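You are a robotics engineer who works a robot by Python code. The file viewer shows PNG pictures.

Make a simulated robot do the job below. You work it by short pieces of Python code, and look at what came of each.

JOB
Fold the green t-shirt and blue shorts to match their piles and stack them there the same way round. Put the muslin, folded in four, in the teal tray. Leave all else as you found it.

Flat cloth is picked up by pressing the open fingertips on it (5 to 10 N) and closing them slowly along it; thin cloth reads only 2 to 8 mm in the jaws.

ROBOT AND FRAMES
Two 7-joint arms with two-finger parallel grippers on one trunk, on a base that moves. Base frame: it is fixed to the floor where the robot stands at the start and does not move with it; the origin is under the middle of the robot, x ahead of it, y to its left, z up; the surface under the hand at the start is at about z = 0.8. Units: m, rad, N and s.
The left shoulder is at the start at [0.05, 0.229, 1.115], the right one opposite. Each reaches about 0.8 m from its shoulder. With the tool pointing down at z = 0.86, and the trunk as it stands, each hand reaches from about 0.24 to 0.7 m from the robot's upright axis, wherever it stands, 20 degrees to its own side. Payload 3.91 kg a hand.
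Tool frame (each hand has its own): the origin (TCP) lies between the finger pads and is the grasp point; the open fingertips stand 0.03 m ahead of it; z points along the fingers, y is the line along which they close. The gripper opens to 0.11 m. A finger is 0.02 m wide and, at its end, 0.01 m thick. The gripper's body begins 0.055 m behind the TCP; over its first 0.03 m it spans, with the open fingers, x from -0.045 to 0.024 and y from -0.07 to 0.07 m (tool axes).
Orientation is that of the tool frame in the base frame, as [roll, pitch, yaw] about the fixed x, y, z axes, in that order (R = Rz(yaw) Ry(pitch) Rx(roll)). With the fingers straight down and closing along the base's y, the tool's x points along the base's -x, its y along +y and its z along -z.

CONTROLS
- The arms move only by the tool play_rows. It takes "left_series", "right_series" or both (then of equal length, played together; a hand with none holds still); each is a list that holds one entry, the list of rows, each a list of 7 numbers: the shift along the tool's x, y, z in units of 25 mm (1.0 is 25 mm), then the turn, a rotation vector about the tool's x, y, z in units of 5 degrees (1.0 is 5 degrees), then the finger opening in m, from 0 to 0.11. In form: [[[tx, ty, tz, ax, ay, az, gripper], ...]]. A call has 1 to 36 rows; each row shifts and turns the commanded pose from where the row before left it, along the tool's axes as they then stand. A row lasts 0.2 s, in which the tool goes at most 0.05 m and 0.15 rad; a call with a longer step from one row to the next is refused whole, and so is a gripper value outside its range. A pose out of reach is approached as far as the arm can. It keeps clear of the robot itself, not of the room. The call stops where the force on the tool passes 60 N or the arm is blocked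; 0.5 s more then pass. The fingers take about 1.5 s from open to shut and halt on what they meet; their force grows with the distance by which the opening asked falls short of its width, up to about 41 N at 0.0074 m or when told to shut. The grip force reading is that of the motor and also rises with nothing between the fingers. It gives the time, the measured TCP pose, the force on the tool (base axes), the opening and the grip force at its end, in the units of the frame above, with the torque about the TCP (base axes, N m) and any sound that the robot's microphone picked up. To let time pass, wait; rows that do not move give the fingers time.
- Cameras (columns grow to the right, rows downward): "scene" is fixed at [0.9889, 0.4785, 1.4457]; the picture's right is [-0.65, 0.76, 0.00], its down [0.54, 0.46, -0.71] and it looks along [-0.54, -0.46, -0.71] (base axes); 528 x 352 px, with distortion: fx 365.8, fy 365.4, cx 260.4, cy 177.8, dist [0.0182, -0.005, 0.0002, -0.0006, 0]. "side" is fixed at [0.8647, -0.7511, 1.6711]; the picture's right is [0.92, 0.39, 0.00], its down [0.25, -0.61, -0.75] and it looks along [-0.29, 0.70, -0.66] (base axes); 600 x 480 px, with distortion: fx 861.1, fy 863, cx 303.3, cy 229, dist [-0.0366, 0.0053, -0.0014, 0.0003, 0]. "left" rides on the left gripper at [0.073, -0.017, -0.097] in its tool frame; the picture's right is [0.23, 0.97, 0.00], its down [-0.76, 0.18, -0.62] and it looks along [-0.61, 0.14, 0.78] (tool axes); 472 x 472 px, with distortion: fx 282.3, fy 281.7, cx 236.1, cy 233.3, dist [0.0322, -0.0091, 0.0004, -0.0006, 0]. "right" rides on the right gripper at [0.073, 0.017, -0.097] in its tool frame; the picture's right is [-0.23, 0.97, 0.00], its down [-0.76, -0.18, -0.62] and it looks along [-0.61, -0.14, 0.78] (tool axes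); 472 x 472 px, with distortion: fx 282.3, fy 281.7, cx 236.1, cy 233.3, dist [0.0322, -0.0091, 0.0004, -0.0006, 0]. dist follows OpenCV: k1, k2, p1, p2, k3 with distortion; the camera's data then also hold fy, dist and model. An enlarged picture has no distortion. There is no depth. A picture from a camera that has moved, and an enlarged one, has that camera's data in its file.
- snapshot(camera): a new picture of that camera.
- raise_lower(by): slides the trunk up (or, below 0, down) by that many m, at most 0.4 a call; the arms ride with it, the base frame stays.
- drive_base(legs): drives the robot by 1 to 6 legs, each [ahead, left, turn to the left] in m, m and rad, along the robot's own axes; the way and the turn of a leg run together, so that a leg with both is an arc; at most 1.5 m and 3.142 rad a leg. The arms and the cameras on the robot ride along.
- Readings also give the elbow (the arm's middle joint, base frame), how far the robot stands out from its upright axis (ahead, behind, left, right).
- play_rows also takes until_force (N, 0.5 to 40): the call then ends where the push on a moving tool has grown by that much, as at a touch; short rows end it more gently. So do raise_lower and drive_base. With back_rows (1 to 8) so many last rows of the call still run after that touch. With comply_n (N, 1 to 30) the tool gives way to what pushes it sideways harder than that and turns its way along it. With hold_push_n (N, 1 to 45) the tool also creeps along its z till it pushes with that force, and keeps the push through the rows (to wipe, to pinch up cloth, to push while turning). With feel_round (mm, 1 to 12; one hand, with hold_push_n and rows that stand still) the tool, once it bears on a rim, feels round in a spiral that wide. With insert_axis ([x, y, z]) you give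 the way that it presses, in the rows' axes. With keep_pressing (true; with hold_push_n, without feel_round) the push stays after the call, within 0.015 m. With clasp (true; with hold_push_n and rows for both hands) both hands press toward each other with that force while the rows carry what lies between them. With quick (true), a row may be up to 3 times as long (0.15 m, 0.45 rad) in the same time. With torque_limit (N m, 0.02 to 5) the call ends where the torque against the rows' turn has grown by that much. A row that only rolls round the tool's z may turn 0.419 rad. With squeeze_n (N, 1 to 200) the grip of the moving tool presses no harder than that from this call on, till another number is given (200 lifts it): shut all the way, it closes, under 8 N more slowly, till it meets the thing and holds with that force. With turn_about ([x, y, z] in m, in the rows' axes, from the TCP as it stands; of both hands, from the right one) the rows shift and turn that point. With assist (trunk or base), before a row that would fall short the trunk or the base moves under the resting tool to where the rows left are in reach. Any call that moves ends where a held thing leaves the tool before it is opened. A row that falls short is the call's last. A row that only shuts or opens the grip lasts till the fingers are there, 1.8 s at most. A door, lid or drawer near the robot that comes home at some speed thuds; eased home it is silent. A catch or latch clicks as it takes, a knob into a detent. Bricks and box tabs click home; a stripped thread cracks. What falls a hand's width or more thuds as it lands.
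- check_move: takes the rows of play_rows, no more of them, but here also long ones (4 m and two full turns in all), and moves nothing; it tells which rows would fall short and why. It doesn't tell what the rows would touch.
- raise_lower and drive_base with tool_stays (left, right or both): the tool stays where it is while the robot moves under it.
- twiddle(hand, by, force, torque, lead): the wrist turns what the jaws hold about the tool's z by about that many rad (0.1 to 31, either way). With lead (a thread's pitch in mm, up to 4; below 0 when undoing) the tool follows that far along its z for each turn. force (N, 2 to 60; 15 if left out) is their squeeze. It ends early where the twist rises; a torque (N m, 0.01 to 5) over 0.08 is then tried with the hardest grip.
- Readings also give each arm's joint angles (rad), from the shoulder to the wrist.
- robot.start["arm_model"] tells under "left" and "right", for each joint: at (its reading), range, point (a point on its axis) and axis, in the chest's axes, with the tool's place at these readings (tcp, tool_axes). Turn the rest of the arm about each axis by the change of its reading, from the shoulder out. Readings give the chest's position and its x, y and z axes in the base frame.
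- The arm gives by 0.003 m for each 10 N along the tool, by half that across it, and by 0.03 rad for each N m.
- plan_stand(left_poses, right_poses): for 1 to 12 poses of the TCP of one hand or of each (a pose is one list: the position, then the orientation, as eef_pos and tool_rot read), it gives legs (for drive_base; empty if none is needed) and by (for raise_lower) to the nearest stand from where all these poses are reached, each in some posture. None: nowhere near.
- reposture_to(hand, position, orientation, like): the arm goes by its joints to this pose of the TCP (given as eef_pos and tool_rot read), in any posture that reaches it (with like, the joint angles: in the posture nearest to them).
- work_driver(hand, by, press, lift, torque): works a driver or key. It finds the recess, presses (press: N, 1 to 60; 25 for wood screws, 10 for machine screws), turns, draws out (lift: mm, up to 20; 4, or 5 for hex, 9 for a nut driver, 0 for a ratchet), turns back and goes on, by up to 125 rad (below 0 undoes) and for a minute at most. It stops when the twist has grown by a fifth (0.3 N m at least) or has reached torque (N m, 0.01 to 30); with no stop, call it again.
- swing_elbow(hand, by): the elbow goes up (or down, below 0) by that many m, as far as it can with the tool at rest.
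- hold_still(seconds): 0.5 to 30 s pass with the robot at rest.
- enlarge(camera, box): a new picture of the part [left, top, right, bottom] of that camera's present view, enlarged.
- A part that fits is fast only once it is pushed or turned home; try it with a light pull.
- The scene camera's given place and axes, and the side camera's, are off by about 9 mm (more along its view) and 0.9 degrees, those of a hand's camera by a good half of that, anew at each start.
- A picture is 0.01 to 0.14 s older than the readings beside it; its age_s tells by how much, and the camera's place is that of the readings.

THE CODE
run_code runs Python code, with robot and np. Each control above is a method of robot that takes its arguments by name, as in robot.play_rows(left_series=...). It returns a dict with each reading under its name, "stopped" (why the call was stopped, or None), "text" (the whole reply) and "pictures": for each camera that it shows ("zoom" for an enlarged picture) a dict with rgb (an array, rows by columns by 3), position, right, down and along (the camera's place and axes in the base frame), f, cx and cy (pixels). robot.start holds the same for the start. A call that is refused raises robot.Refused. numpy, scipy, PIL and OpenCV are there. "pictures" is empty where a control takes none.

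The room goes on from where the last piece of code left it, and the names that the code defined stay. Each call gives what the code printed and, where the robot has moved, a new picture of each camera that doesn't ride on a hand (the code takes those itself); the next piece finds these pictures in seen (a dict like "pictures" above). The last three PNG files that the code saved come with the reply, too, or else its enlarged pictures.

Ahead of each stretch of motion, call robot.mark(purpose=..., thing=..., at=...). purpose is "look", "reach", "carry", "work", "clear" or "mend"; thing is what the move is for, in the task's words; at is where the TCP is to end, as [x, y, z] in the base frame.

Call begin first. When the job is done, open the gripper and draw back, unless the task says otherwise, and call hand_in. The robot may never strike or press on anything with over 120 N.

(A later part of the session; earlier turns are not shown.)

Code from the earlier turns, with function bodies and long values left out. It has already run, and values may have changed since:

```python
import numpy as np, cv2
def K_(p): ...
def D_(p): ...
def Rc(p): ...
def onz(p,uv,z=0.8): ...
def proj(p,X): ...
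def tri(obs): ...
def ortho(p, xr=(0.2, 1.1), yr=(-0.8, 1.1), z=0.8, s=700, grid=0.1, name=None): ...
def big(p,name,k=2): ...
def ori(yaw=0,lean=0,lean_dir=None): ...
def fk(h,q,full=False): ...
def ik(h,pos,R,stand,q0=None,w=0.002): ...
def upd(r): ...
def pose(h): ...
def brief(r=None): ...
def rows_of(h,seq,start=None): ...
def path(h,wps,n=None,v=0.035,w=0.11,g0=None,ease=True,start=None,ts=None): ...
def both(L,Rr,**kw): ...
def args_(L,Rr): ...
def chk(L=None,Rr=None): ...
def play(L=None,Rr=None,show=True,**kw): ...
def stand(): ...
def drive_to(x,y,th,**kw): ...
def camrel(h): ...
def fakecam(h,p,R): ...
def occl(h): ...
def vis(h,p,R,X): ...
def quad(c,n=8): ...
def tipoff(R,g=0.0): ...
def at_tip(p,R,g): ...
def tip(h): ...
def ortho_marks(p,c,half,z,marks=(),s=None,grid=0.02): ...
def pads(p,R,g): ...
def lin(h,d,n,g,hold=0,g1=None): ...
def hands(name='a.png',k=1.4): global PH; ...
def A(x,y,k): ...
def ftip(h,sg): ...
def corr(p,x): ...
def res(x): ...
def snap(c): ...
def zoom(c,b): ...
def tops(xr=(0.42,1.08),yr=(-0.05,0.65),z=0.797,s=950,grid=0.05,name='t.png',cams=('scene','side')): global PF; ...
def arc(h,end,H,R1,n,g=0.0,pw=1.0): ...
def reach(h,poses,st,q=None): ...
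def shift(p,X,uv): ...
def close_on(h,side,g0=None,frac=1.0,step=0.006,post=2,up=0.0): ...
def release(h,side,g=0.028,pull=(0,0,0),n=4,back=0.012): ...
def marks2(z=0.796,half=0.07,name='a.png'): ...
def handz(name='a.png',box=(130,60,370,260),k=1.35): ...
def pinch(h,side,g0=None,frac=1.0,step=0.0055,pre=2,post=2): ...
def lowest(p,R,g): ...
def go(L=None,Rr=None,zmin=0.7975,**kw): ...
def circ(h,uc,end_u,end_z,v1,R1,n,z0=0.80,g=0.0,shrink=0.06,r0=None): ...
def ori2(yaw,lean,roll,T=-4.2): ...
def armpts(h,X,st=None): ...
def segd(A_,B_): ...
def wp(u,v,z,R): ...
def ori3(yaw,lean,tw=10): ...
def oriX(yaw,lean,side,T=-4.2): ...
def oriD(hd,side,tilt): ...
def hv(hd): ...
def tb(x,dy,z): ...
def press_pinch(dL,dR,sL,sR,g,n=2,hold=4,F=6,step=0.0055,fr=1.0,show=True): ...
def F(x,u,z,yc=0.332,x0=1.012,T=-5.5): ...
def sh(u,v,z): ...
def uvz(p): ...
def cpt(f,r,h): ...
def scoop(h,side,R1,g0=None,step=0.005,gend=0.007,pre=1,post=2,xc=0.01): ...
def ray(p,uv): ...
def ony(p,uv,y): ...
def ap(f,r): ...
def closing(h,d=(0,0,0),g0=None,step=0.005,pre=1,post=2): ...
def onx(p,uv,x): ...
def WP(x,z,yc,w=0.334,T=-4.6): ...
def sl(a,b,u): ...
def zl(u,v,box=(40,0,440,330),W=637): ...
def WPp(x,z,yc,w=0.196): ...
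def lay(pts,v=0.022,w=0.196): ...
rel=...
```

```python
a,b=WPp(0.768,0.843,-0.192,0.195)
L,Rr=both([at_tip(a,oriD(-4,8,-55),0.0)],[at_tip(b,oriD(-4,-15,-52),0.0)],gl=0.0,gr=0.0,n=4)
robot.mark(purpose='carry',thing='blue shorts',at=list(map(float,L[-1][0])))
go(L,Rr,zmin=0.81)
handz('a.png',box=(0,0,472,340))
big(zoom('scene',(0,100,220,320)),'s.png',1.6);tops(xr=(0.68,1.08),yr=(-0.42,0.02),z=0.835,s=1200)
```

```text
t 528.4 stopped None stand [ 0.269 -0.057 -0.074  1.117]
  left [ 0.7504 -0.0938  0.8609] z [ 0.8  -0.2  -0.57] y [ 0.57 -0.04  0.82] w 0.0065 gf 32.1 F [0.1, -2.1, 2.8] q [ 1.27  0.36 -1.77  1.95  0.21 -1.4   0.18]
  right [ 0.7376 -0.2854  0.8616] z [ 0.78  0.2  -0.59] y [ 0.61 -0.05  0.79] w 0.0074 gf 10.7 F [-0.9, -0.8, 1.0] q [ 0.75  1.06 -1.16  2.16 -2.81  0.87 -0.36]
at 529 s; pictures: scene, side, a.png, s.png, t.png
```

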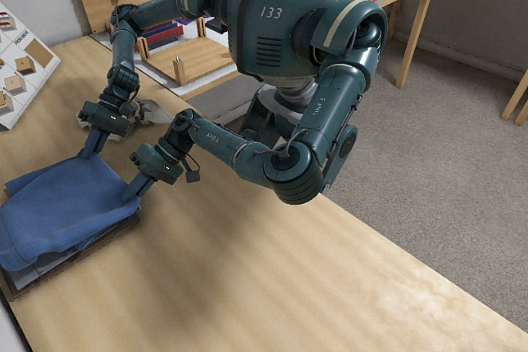

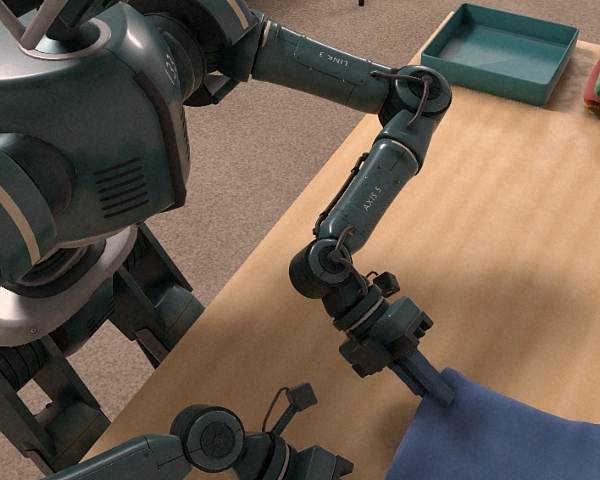

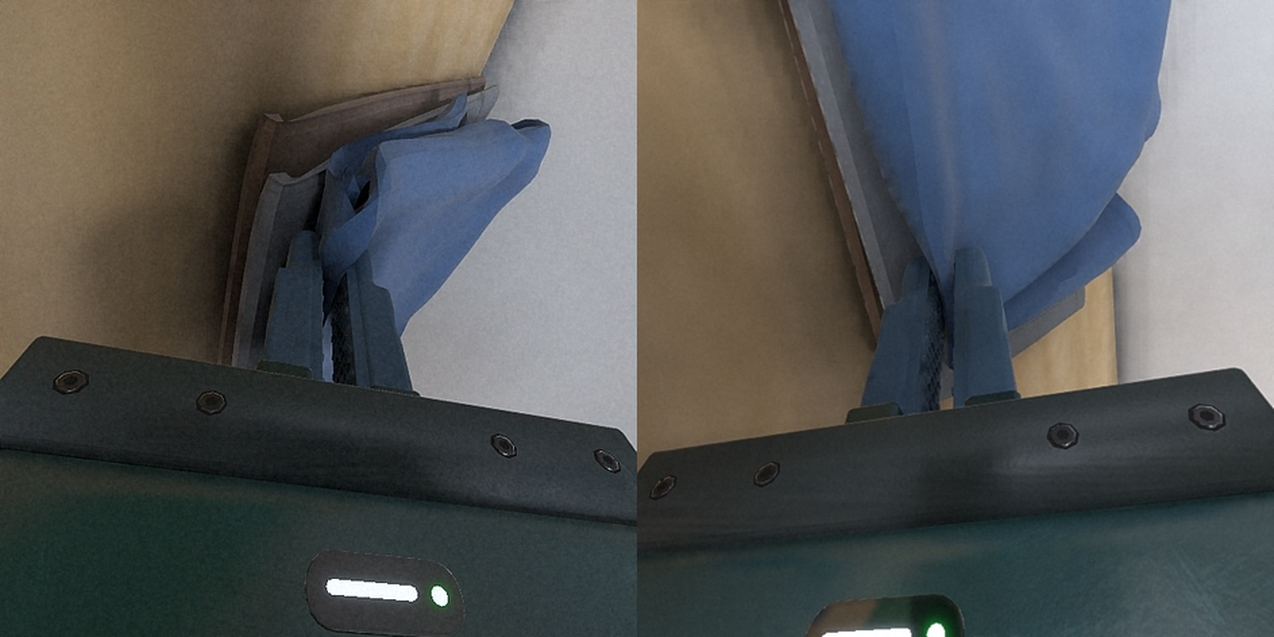

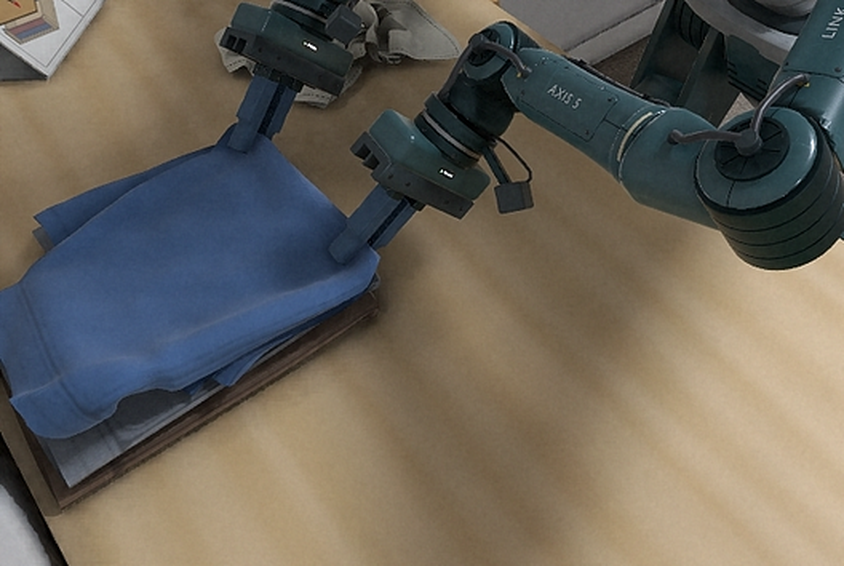

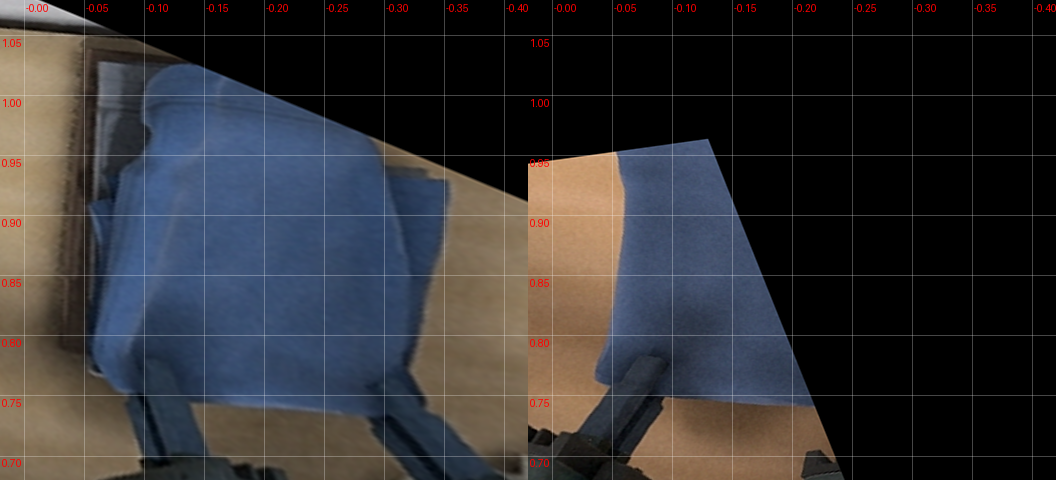

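```python
robot.mark(purpose='clear',thing='blue shorts',at=[0.76,-0.02,0.98])
L=rel(pose('left')+(0.0,));Rr=rel(pose('right')+(0.0,))
L2=path('left',[at_tip((0.73,-0.08,0.90),oriD(-4,10,-48),0.035),at_tip((0.80,-0.02,0.96),oriD(0,18,-32),0.04)],n=9,g0=0.026,start=L[-1][:2])
R2=path('right',[at_tip((0.715,-0.30,0.91),oriD(-4,-17,-45),0.035),at_tip((0.72,-0.33,0.99),oriD(-4,-15,-22),0.04)],n=9,g0=0.026,start=Rr[-1][:2])
go(L+L2,Rr+R2,zmin=0.81)
hands('a.png')
big(zoom('scene',(0,100,220,320)),'s.png',1.6);tops(xr=(0.68,1.08),yr=(-0.42,0.02),z=0.835,s=1200)
```

```text
t 533.1 stopped None stand [ 0.269 -0.057 -0.074  1.117]
  left [ 0.7831 -0.0201  0.9867] z [ 0.5  -0.31 -0.81] y [0.85 0.   0.53] w 0.041 gf 0.0 F [-0.6, -1.6, 1.0] q [ 1.48  0.66 -1.38  1.95  1.09 -1.28 -0.27]
  right [ 0.7089 -0.3276  1.0194] z [ 0.38  0.23 -0.9 ] y [ 0.93 -0.06  0.37] w 0.0384 gf 0.0 F [-0.4, 0.1, 0.1] q [ 1.26  1.08 -0.94  2.04 -1.67  1.5  -0.74]
at 533 s; pictures: scene, side, a.png, s.png, t.png
```

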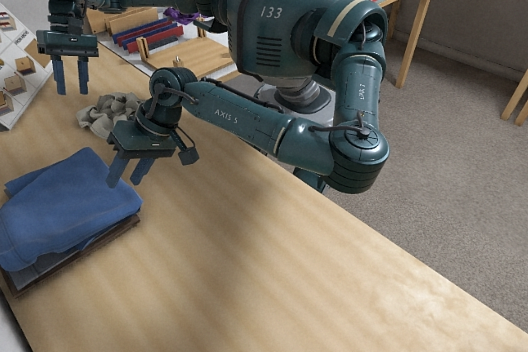

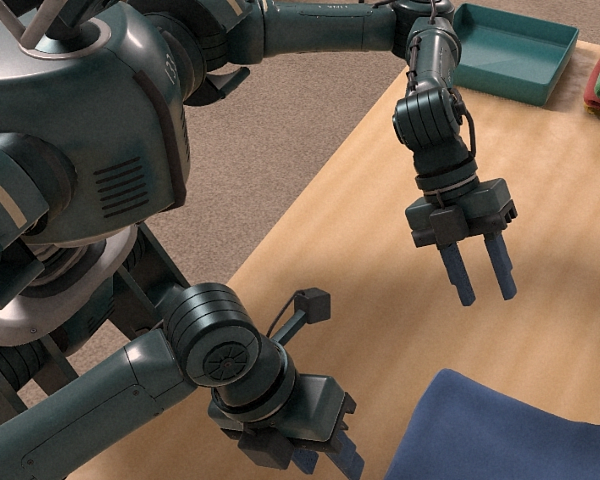

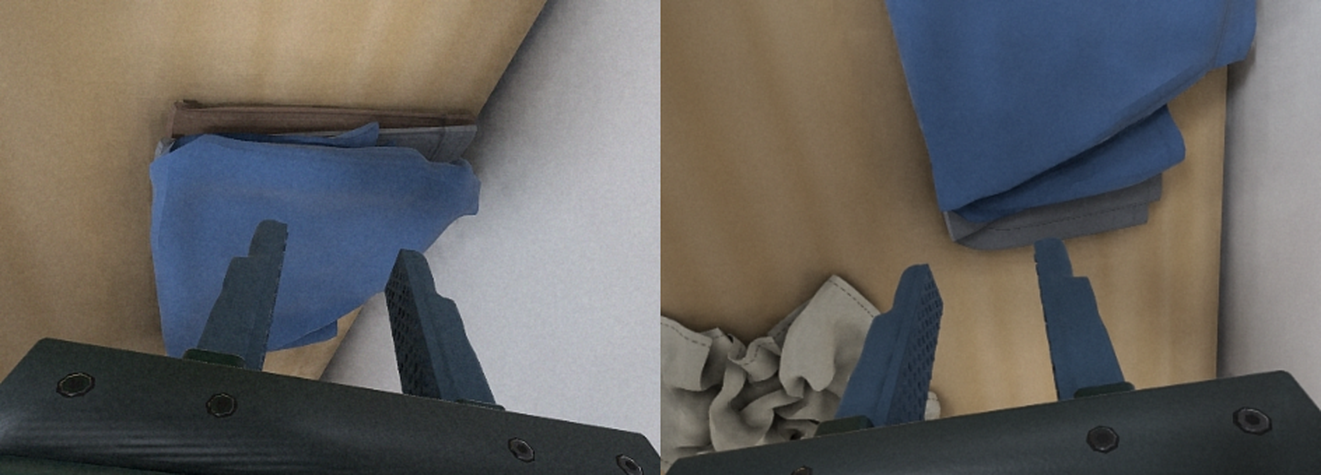

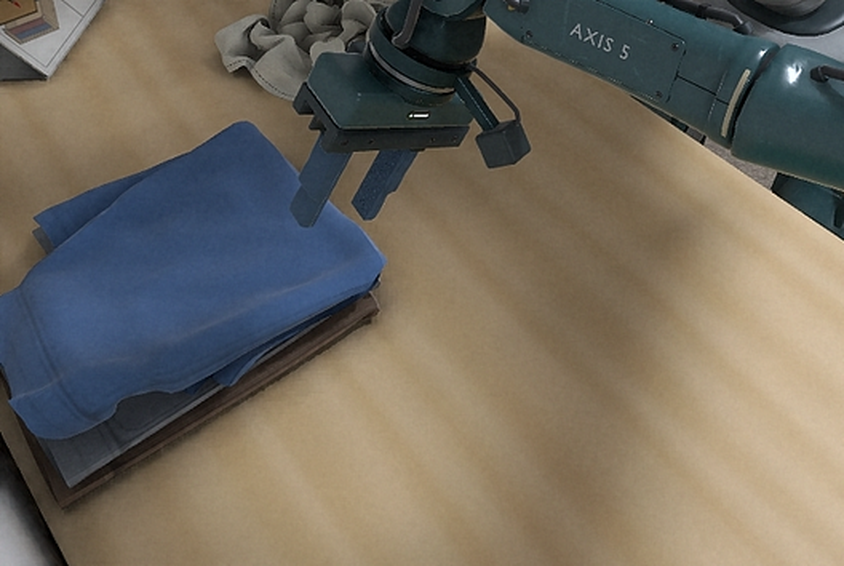

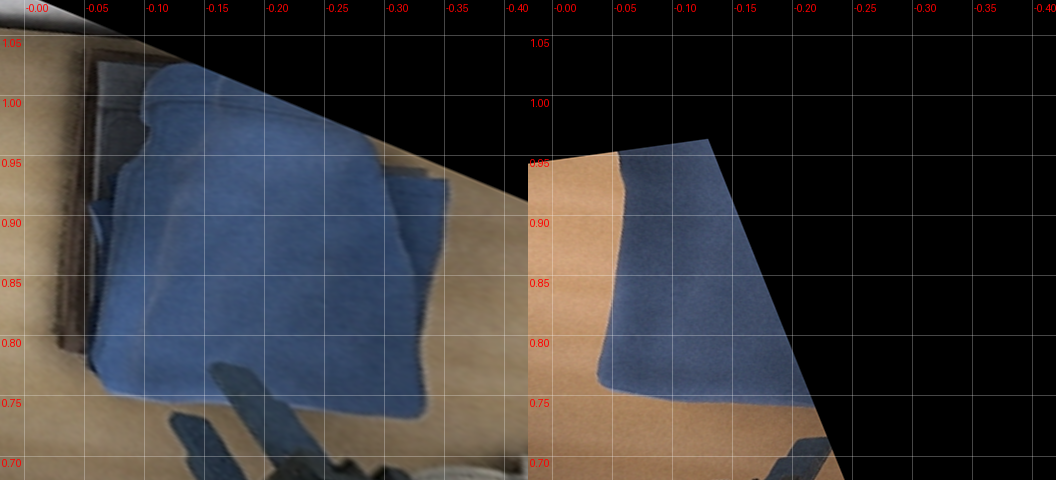

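```python
zl_=zoom('left',(190,60,370,200));big(zl_,'a.png',1.6)
zs=zoom('scene',(0,200,110,310));big(zs,'s.png',1.6)
zr=zoom('right',(250,0,472,170));big(zr,'b.png',1.4)
print(zl_['rgb'].shape,zs['rgb'].shape)
```

```text
(472, 472, 3) (354, 528, 3)
at 533 s; pictures: a.png, s.png, b.png
```

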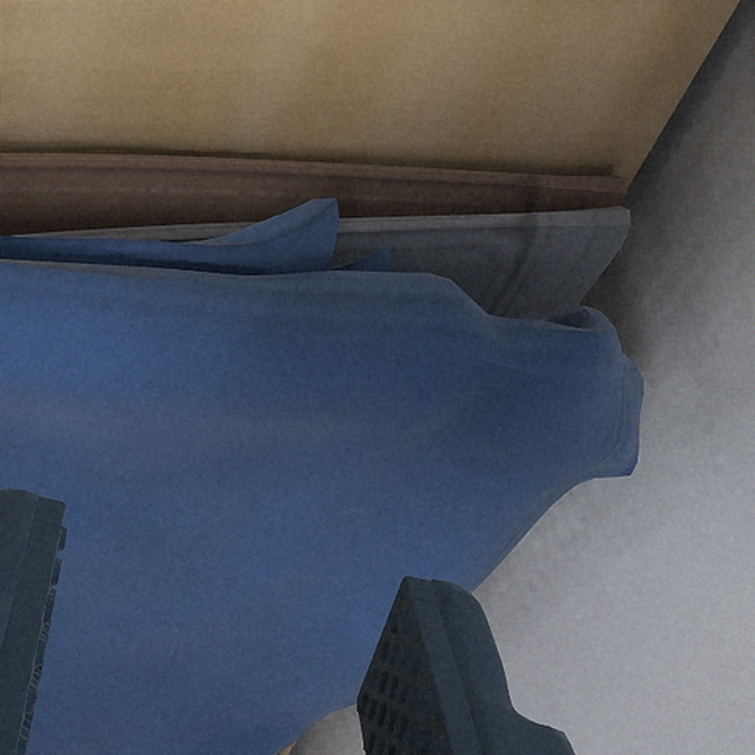

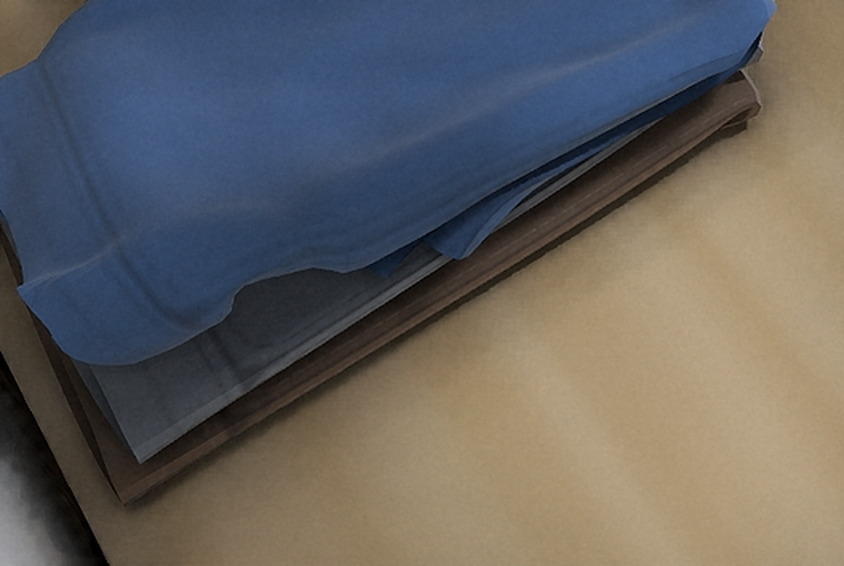

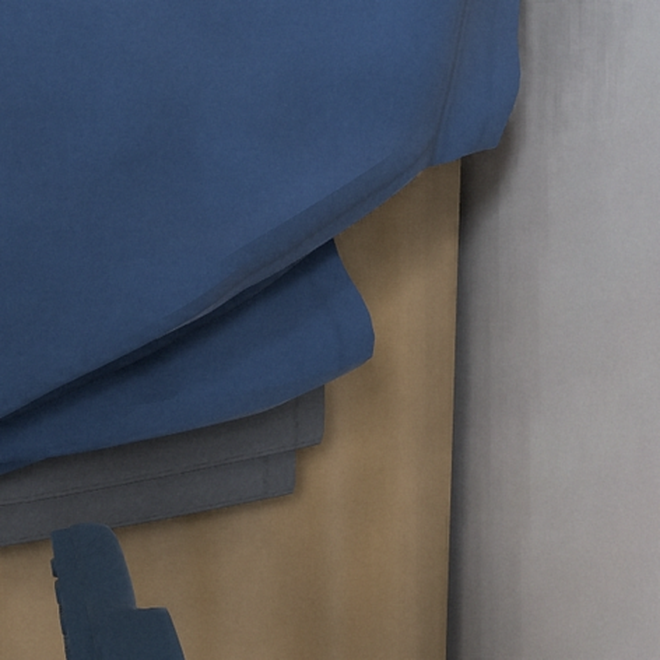

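```python
print('waist outer corner',tri([(zr,(497/1.4,149/1.4)),(zl_,(634/1.6,472/1.6))]))
print('ridge',tri([(zs,(19/1.6,288/1.6)),(zl_,(642/1.6,375/1.6))]))
print('leg inner corner',tri([(zs,(462/1.6,259/1.6)),(zl_,(336/1.6,199/1.6))]))
print('notch',tri([(zs,(345/1.6,272/1.6)),(zl_,(440/1.6,277/1.6))]))
print('grey corner',tri([(zs,(140/1.6,462/1.6)),(zl_,(629/1.6,208/1.6))]))
print('brown corner',tri([(zs,(126/1.6,500/1.6)),(zl_,(625/1.6,178/1.6))]))
ps=snap('scene');pd=snap('side');pl=snap('left');pr=snap('right')
print('fold outer corner',tri([(ps,(90,148)),(pr,((945-661)/1.4,210/1.4))]))
print('fold inner corner',tri([(ps,(142,204)),(pd,(444,370))]))
print('band bottom',tri([(zs,(120/1.6,364/1.6)),(zl_,(590/1.6,308/1.6))]))
```

```text
waist outer corner (array([ 1.15525235, -0.25986442,  0.75944582]), [82.69661043210864, 58.53664970502695])
ridge (array([ 1.02365112, -0.11622438,  0.86875266]), [19.13666060425136, 23.517701963447735])
leg inner corner (array([ 0.90976274, -0.05816356,  0.83512301]), [6.693297735662501, 12.403769982400151])
notch (array([ 0.94263444, -0.07613691,  0.84473906]), [4.8891355281910585, 7.904684546976344])
grey corner (array([ 1.02963429, -0.0787556 ,  0.82116162]), [7.1395415925298735, 9.650434665915158])
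brown corner (array([ 1.04063057, -0.07966981,  0.80691894]), [6.5075077428352355, 8.63156234449411])
fold outer corner (array([ 0.73668056, -0.30740992,  0.84516831]), [0.3201100800620743, 0.7157740364961581])
fold inner corner (array([ 0.76386756, -0.05271341,  0.84715983]), [0.12555245192319958, 0.24928664541126722])
band bottom (array([ 1.01537672, -0.10149229,  0.83932634]), [0.10481636445483286, 0.1401162786084071])
at 533 s; pictures: none, as the robot has not moved
```

```python
for z in(0.835,0.85,0.865,0.88):
    print(z,'outer corner R',onz(zr,(497/1.4,149/1.4),z).round(3),'band seam R',onz(zr,(430/1.4,168/1.4),z).round(3),'band seam S',onz(zs,(42/1.6,58/1.6),z).round(3),'ridge S',onz(zs,(19/1.6,288/1.6),z).round(3),'L top',onz(zl_,(634/1.6,472/1.6),z).round(3),onz(zl_,(642/1.6,375/1.6),z).round(3))
print(tri([(zr,(430/1.4,168/1.4)),(zs,(42/1.6,58/1.6))]))
print(tri([(zs,(19/1.6,288/1.6)),(zl_,(634/1.6,472/1.6))]))
print(tri([(zs,(231/1.6,292/1.6)),(zl_,(490/1.6,315/1.6))]))
z3=zoom('left',(310,100,360,160));big(z3,'a.png',1.6)
z4=zoom('scene',(0,235,60,285));big(z4,'s.png',1.6)
big(pr,'b.png',1.5)
```

```text
0.835 outer corner R [ 1.013 -0.275  0.835] band seam R [ 0.981 -0.274  0.835] band seam S [ 0.972 -0.276  0.835] ridge S [ 1.026 -0.167  0.835] L top [ 1.099 -0.186  0.835] [ 1.066 -0.136  0.835]
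0.85 outer corner R [ 0.996 -0.275  0.85 ] band seam R [ 0.966 -0.275  0.85 ] band seam S [ 0.973 -0.258  0.85 ] ridge S [ 1.025 -0.151  0.85 ] L top [ 1.072 -0.167  0.85 ] [ 1.042 -0.121  0.85 ]
0.865 outer corner R [ 0.98  -0.275  0.865] band seam R [ 0.951 -0.275  0.865] band seam S [ 0.973 -0.24   0.865] ridge S [ 1.024 -0.135  0.865] L top [ 1.045 -0.147  0.865] [ 1.017 -0.105  0.865]
0.88 outer corner R [ 0.963 -0.276  0.88 ] band seam R [ 0.936 -0.275  0.88 ] band seam S [ 0.974 -0.221  0.88 ] ridge S [ 1.023 -0.12   0.88 ] L top [ 1.018 -0.128  0.88 ] [ 0.993 -0.089  0.88 ]
(array([ 0.97380025, -0.27339963,  0.83973774]), [4.605877372218207, 4.047488723474004])
(array([ 1.0235748 , -0.12933459,  0.87497451]), [5.46409175644476, 6.537725658127499])
(array([ 0.97458903, -0.0984219 ,  0.84079843]), [1.4347293708574576, 2.0838365308133024])
at 533 s; pictures: a.png, s.png, b.png
```

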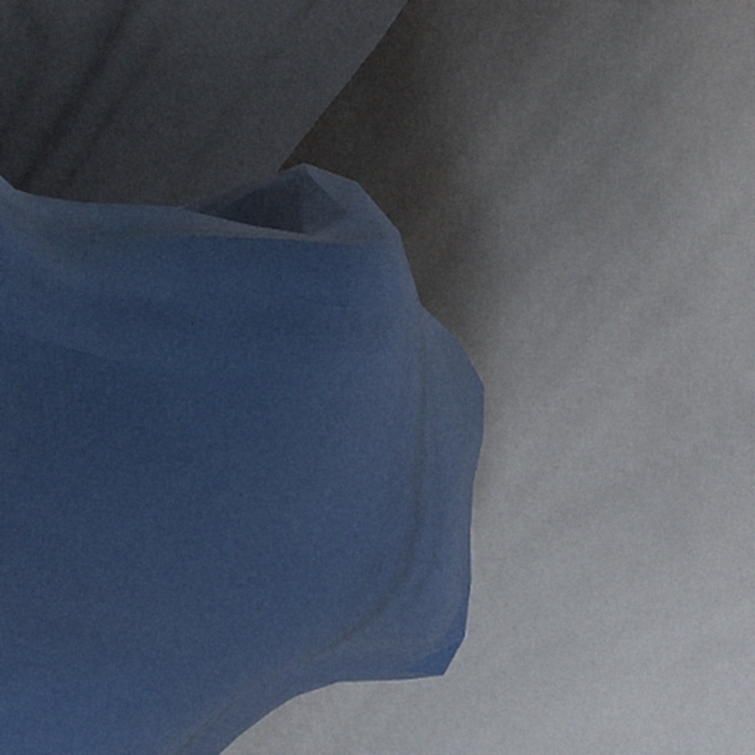

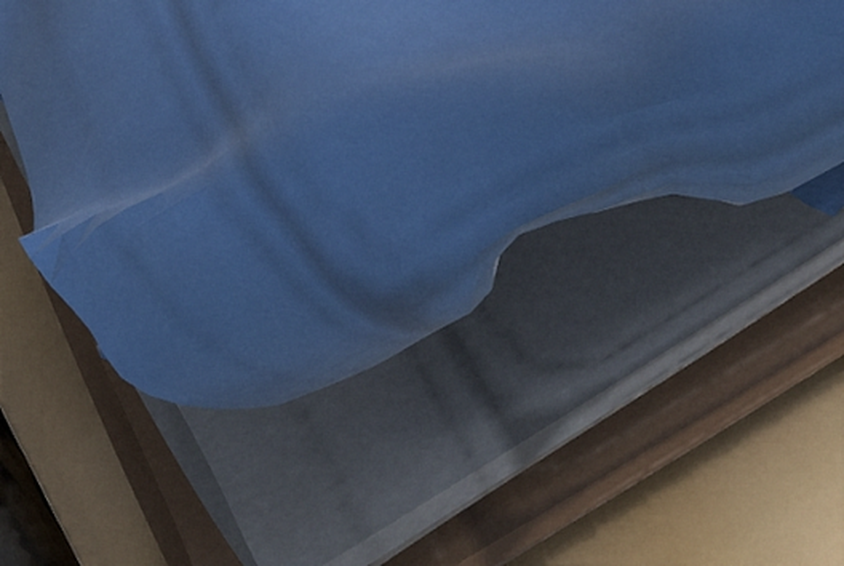

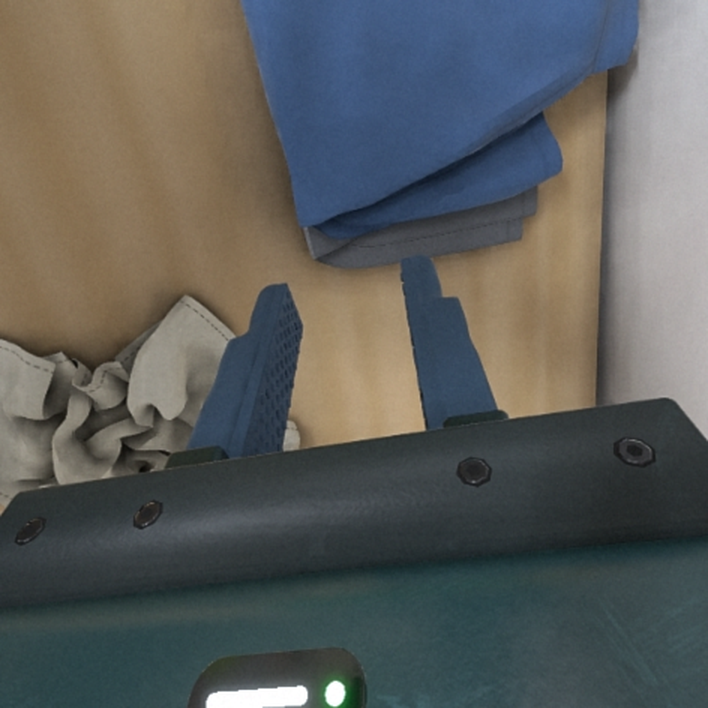

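```python
RP=oriD(-70,-36,-22)
print(RP.apply([0,0,1]).round(2))
WL=[at_tip((0.90,-0.075,0.945),oriD(-35,-10,-32),0.02),at_tip((0.998,-0.122,0.885),RP,0.012)]
L=path('left',WL,v=0.03,g0=0.04)
L2=path('left',[at_tip((0.998,-0.128,0.862),RP,0.012),at_tip((0.998,-0.140,0.842),RP,0.012),at_tip((0.998,-0.145,0.826),RP,0.012)],n=7,g0=0.012,start=L[-1][:2])
print(len(L),robot.check_move(**args_(L+L2,None))['text'],lowest(*L2[-1]))
p,R,_=L2[-1]
for c in [(-0.045,-0.07,-0.055),(-0.045,0.07,-0.055),(0.024,-0.07,-0.055),(0.024,0.07,-0.055),(0.095,-0.017,-0.097)]: print((p+R.apply(c)).round(3))
```

```text
[ 0.66 -0.08 -0.75]
14 every row is in reach (np.float64(0.8211301142855932), np.float64(0.8444622007017957))
[ 0.896 -0.094  0.844]
[ 0.94  -0.216  0.897]
[ 0.943 -0.06   0.882]
[ 0.988 -0.182  0.935]
[ 0.981 -0.069  0.972]
at 533 s; pictures: scene, side
```

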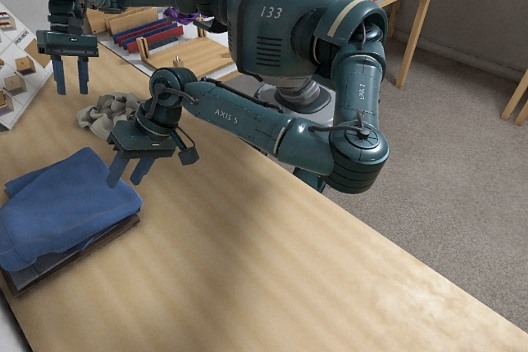

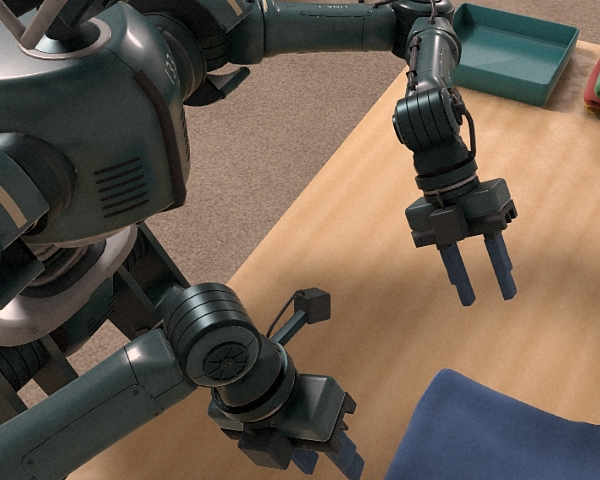

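```python
RP=oriD(-102,-41,-4)
WL=[at_tip((0.90,-0.075,0.945),oriD(-50,-15,-26),0.02),at_tip((0.998,-0.122,0.886),RP,0.012)]
L=path('left',WL,v=0.03,w=0.125,g0=0.04)
L2=path('left',[at_tip((0.998,-0.128,0.862),RP,0.012),at_tip((0.998,-0.139,0.843),RP,0.012),at_tip((0.998,-0.144,0.828),RP,0.012)],n=7,g0=0.012,start=L[-1][:2])
c=robot.check_move(**args_(L+L2,None))['text'];print(len(L),c,lowest(*L2[-1]))
if 'every row is in reach' in c:
    robot.mark(purpose='reach',thing='blue shorts',at=list(map(float,L[-1][0])))
    go(L,None)
    big(snap('left'),'a.png',1.5);big(zoom('scene',(0,200,110,310)),'s.png',1.6)
```

```text
18 every row is in reach (np.float64(0.8270931658413264), np.float64(0.8642049626394241))
t 537.2 stopped None stand [ 0.269 -0.057 -0.074  1.117]
  left [ 0.987  -0.118   0.9143] z [ 0.63 -0.19 -0.75] y [-0.21 -0.98  0.07] w 0.0132 gf 0.0 F [-0.5, -1.6, 1.7] q [ 1.48 -0.04 -1.63  0.65  1.14 -0.85 -2.38]
  right [ 0.7088 -0.3277  1.0193] z [ 0.38  0.23 -0.9 ] y [ 0.93 -0.06  0.37] w 0.0384 gf 0.0 F [0.1, 0.0, 0.2] q [ 1.28  1.09 -0.97  2.04 -1.66  1.49 -0.74]
at 537 s; pictures: scene, side, a.png, s.png
```

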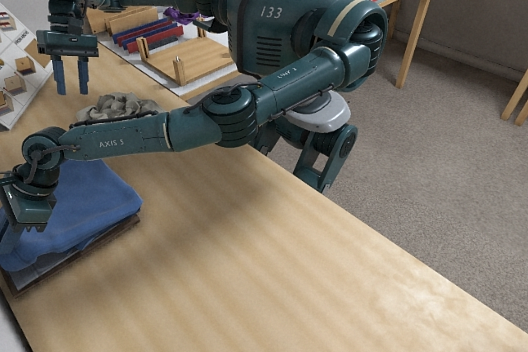

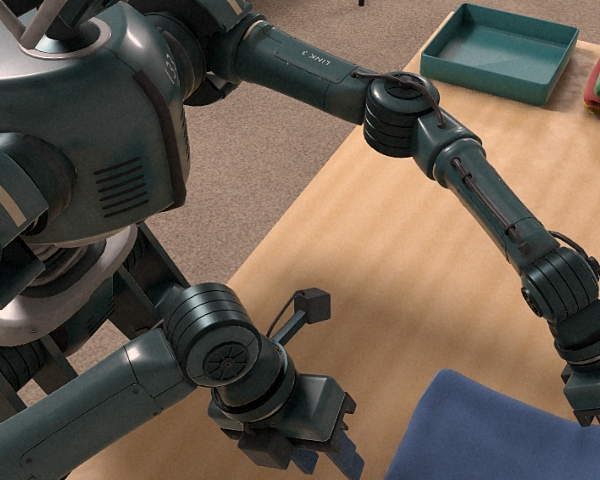

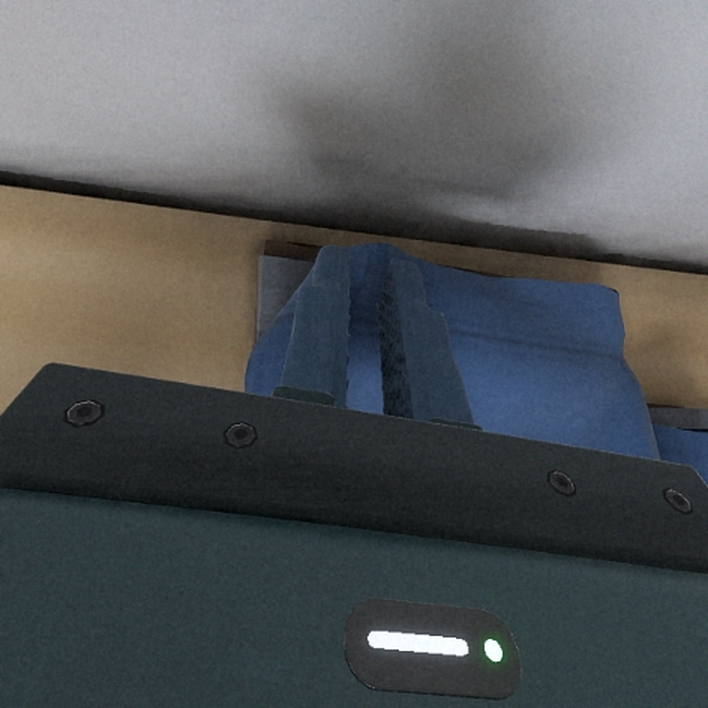

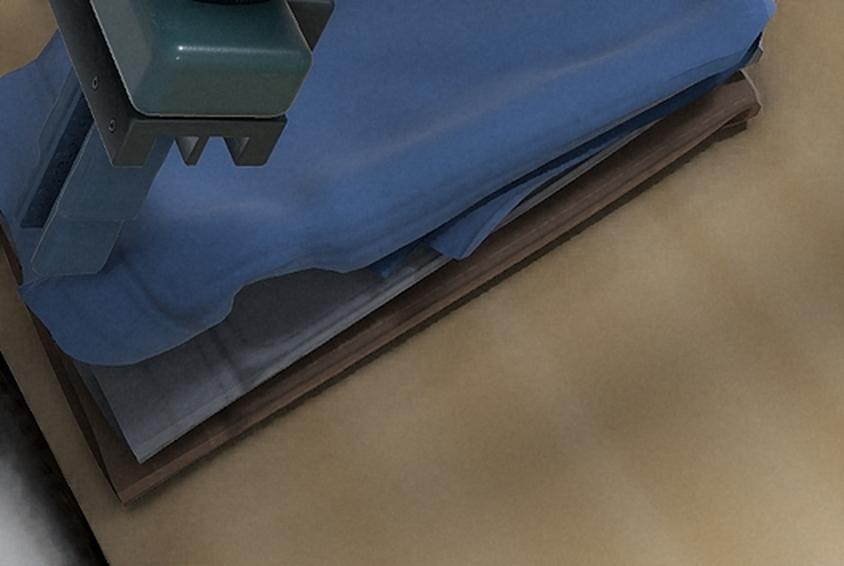

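```python
L2=path('left',[at_tip((1.0,-0.127,0.862),RP,0.012),at_tip((1.0,-0.137,0.843),RP,0.012),at_tip((1.0,-0.141,0.828),RP,0.012)],n=7,g0=0.012)
robot.mark(purpose='work',thing='blue shorts',at=list(map(float,L2[-1][0])))
go(L2,None,until_force=5)
print(tip('left').round(3))
big(snap('left'),'a.png',1.5);big(zoom('scene',(0,200,110,310)),'s.png',1.6)
```

```text
t 540.2 stopped None stand [ 0.268 -0.057 -0.074  1.117]
  left [ 0.9884 -0.1363  0.859 ] z [ 0.63 -0.19 -0.75] y [-0.21 -0.98  0.07] w 0.0122 gf 0.0 F [0.3, -0.8, 5.4] q [ 1.37 -0.22 -1.61  0.34  1.14 -0.73 -2.5 ]
  right [ 0.7086 -0.3274  1.0195] z [ 0.38  0.23 -0.9 ] y [ 0.93 -0.06  0.37] w 0.0384 gf 0.1 F [-0.2, 0.0, 0.1] q [ 1.28  1.09 -0.97  2.04 -1.66  1.49 -0.74]
[ 1.    -0.141  0.83 ]
at 540 s; pictures: scene, side, a.png, s.png
```

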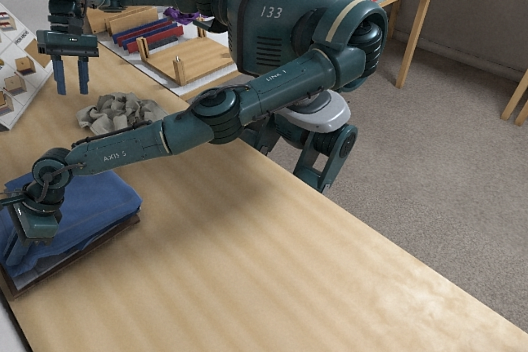

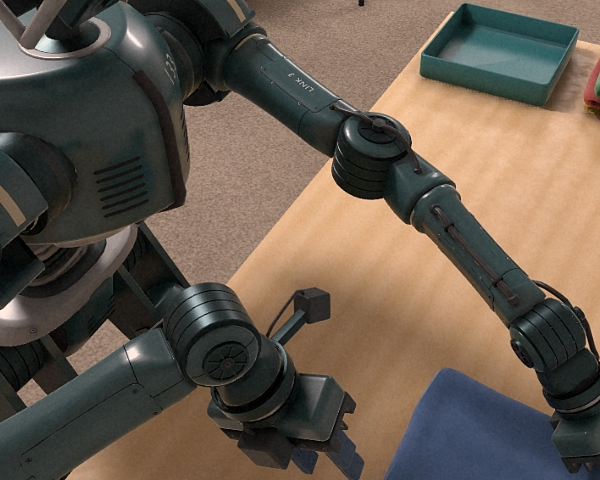

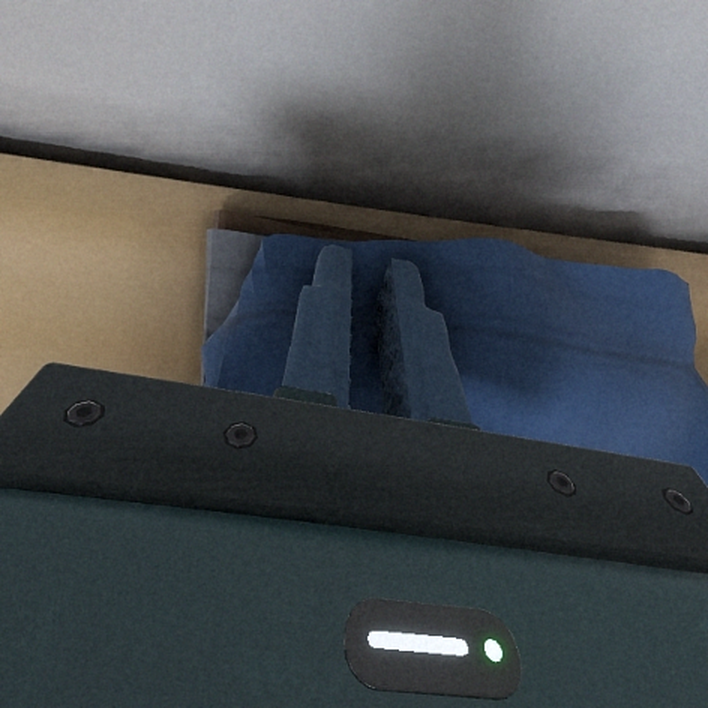

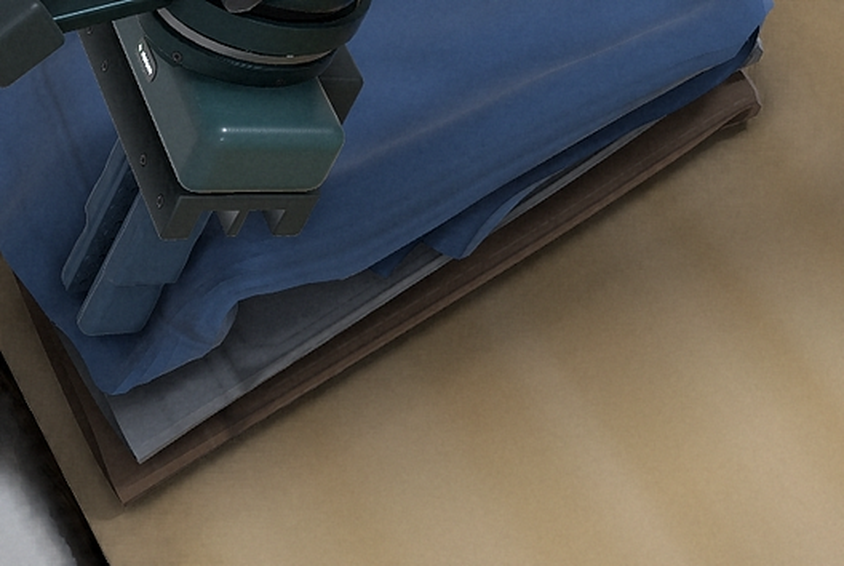

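```python
robot.mark(purpose='clear',thing='blue shorts',at=[0.70,0.0,1.0])
L=path('left',[at_tip((0.992,-0.138,0.87),RP,0.015),at_tip((0.88,-0.07,0.95),oriD(-55,-15,-22),0.03),at_tip((0.72,0.0,0.98),oriD(-20,10,-12),0.04)],v=0.035,w=0.125,g0=0.012)
go(L,None)
hands('a.png');big(zoom('scene',(0,100,220,320)),'s.png',1.6);big(zoom('left',(250,100,472,300)),'b.png',1.5)
```

```text
t 544.5 stopped None stand [ 0.269 -0.057 -0.074  1.117]
  left [ 0.7122 -0.0016  1.0094] z [ 0.13 -0.23 -0.96] y [ 0.92 -0.34  0.21] w 0.0413 gf 0.1 F [0.2, -0.5, 0.2] q [ 1.6   0.66 -1.35  1.93  1.6  -1.52 -0.6 ]
  right [ 0.7089 -0.3277  1.0192] z [ 0.37  0.23 -0.9 ] y [ 0.93 -0.06  0.37] w 0.0384 gf 0.0 F [-0.3, 0.2, 0.3] q [ 1.28  1.09 -0.97  2.04 -1.66  1.49 -0.74]
at 545 s; pictures: scene, side, a.png, s.png, b.png
```

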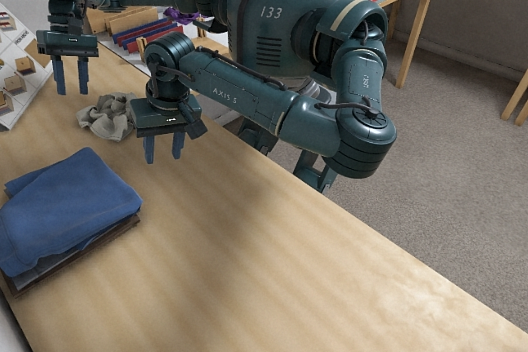

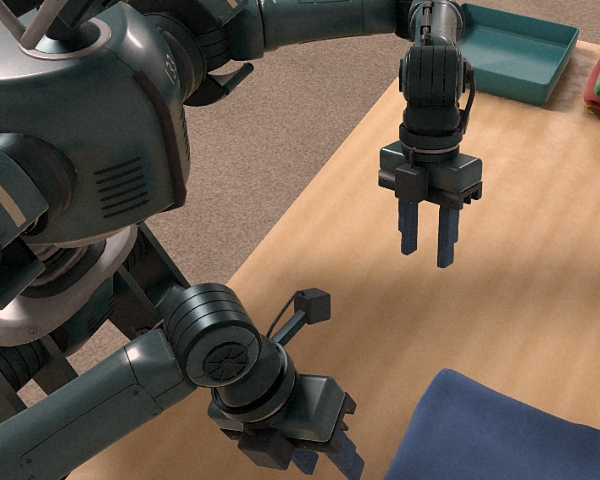

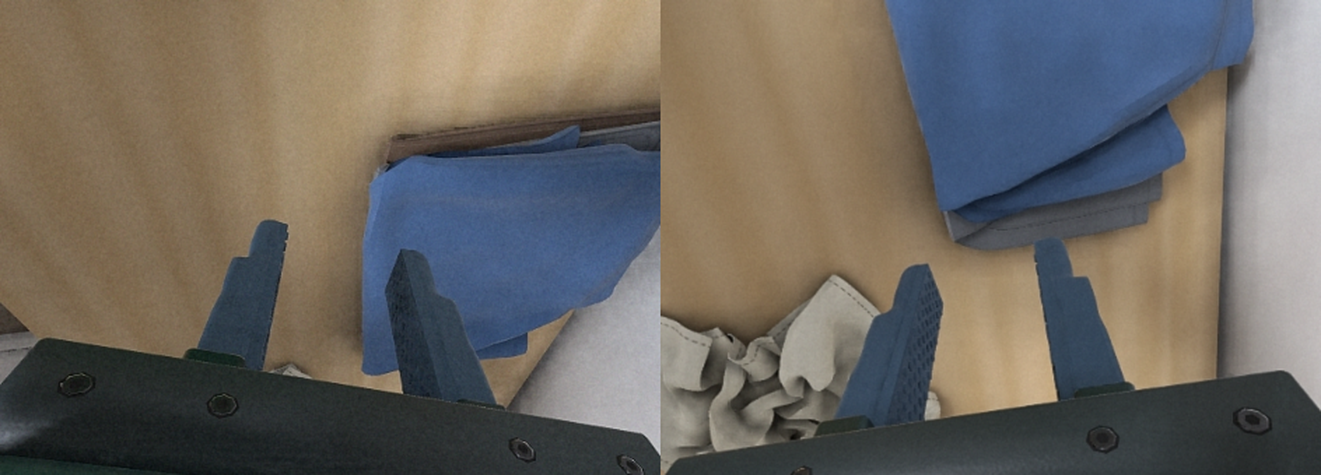

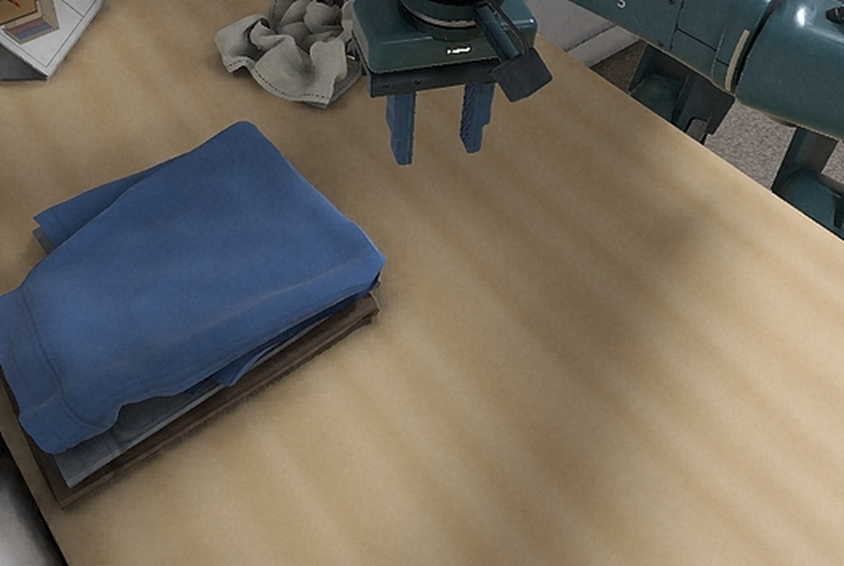

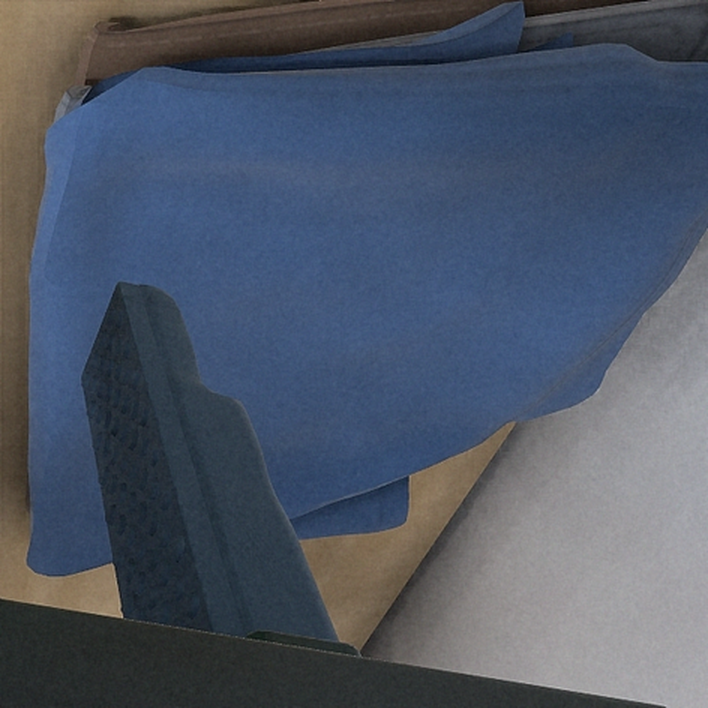

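```python
zs=zoom('scene',(65,80,185,155));big(zs,'s.png',2)
zr=zoom('right',(0,160,230,340));big(zr,'a.png',2)
print(tip('right').round(3))
```

```text
[ 0.72 -0.33  0.99]
at 545 s; pictures: s.png, a.png
```

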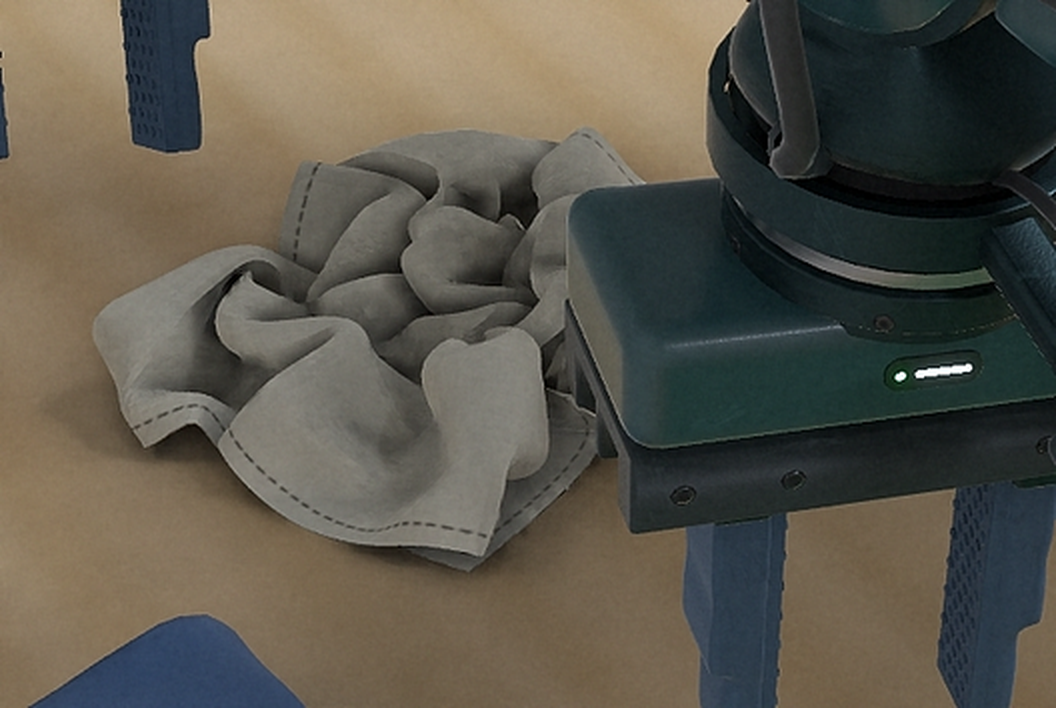

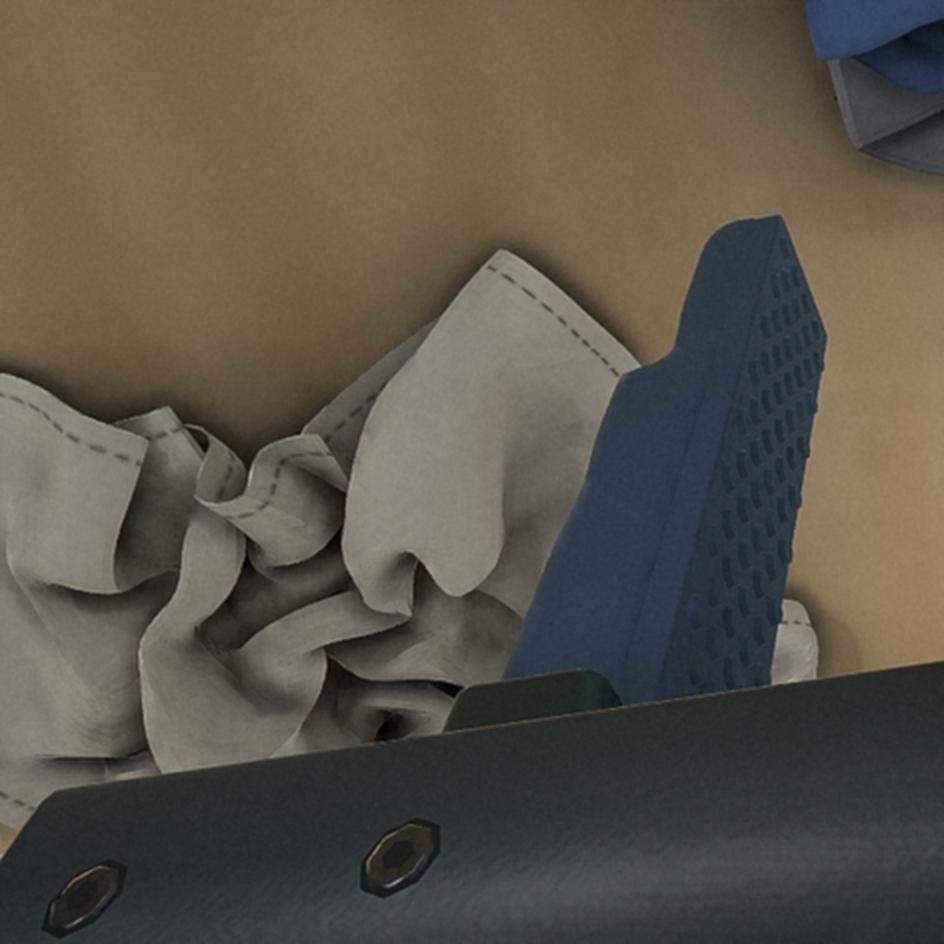

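```python
robot.mark(purpose='reach',thing='muslin',at=[0.58,-0.42,0.98])
drive_to(0.13,-0.06,-0.078)
print(tip('left').round(3),tip('right').round(3))
WR=[at_tip((0.62,-0.47,0.95),oriD(-4,-12,0),0.05)]
WL=[at_tip((0.50,-0.20,0.92),oriD(0,25,0),0.04)]
L,Rr=both(WL,WR,v=0.035)
go(L,Rr)
pr=snap('right');pl=snap('left')
big(pr,'a.png',2);big(pl,'b.png',2)
zs=zoom('scene',(65,80,185,155));big(zs,'s.png',2)
```

```text
[ 0.584 -0.004  0.979] [ 0.583 -0.335  0.99 ]
t 548.8 stopped None stand [ 0.132 -0.059 -0.08   1.119]
  left [ 0.5003 -0.1955  0.9518] z [ 0.   -0.42 -0.91] y [1. 0. 0.] w 0.0413 gf 0.0 F [-0.4, -0.6, 0.4] q [ 1.44  0.2  -1.42  1.8   1.43 -1.28  0.1 ]
  right [ 0.6199 -0.4661  0.9809] z [ 0.01  0.21 -0.98] y [ 1.   -0.07 -0.  ] w 0.0492 gf 0.1 F [-0.1, 0.9, 0.3] q [ 1.34  0.96 -1.04  1.33 -1.58  1.8  -1.23]
at 549 s; pictures: scene, side, a.png, b.png, s.png
```

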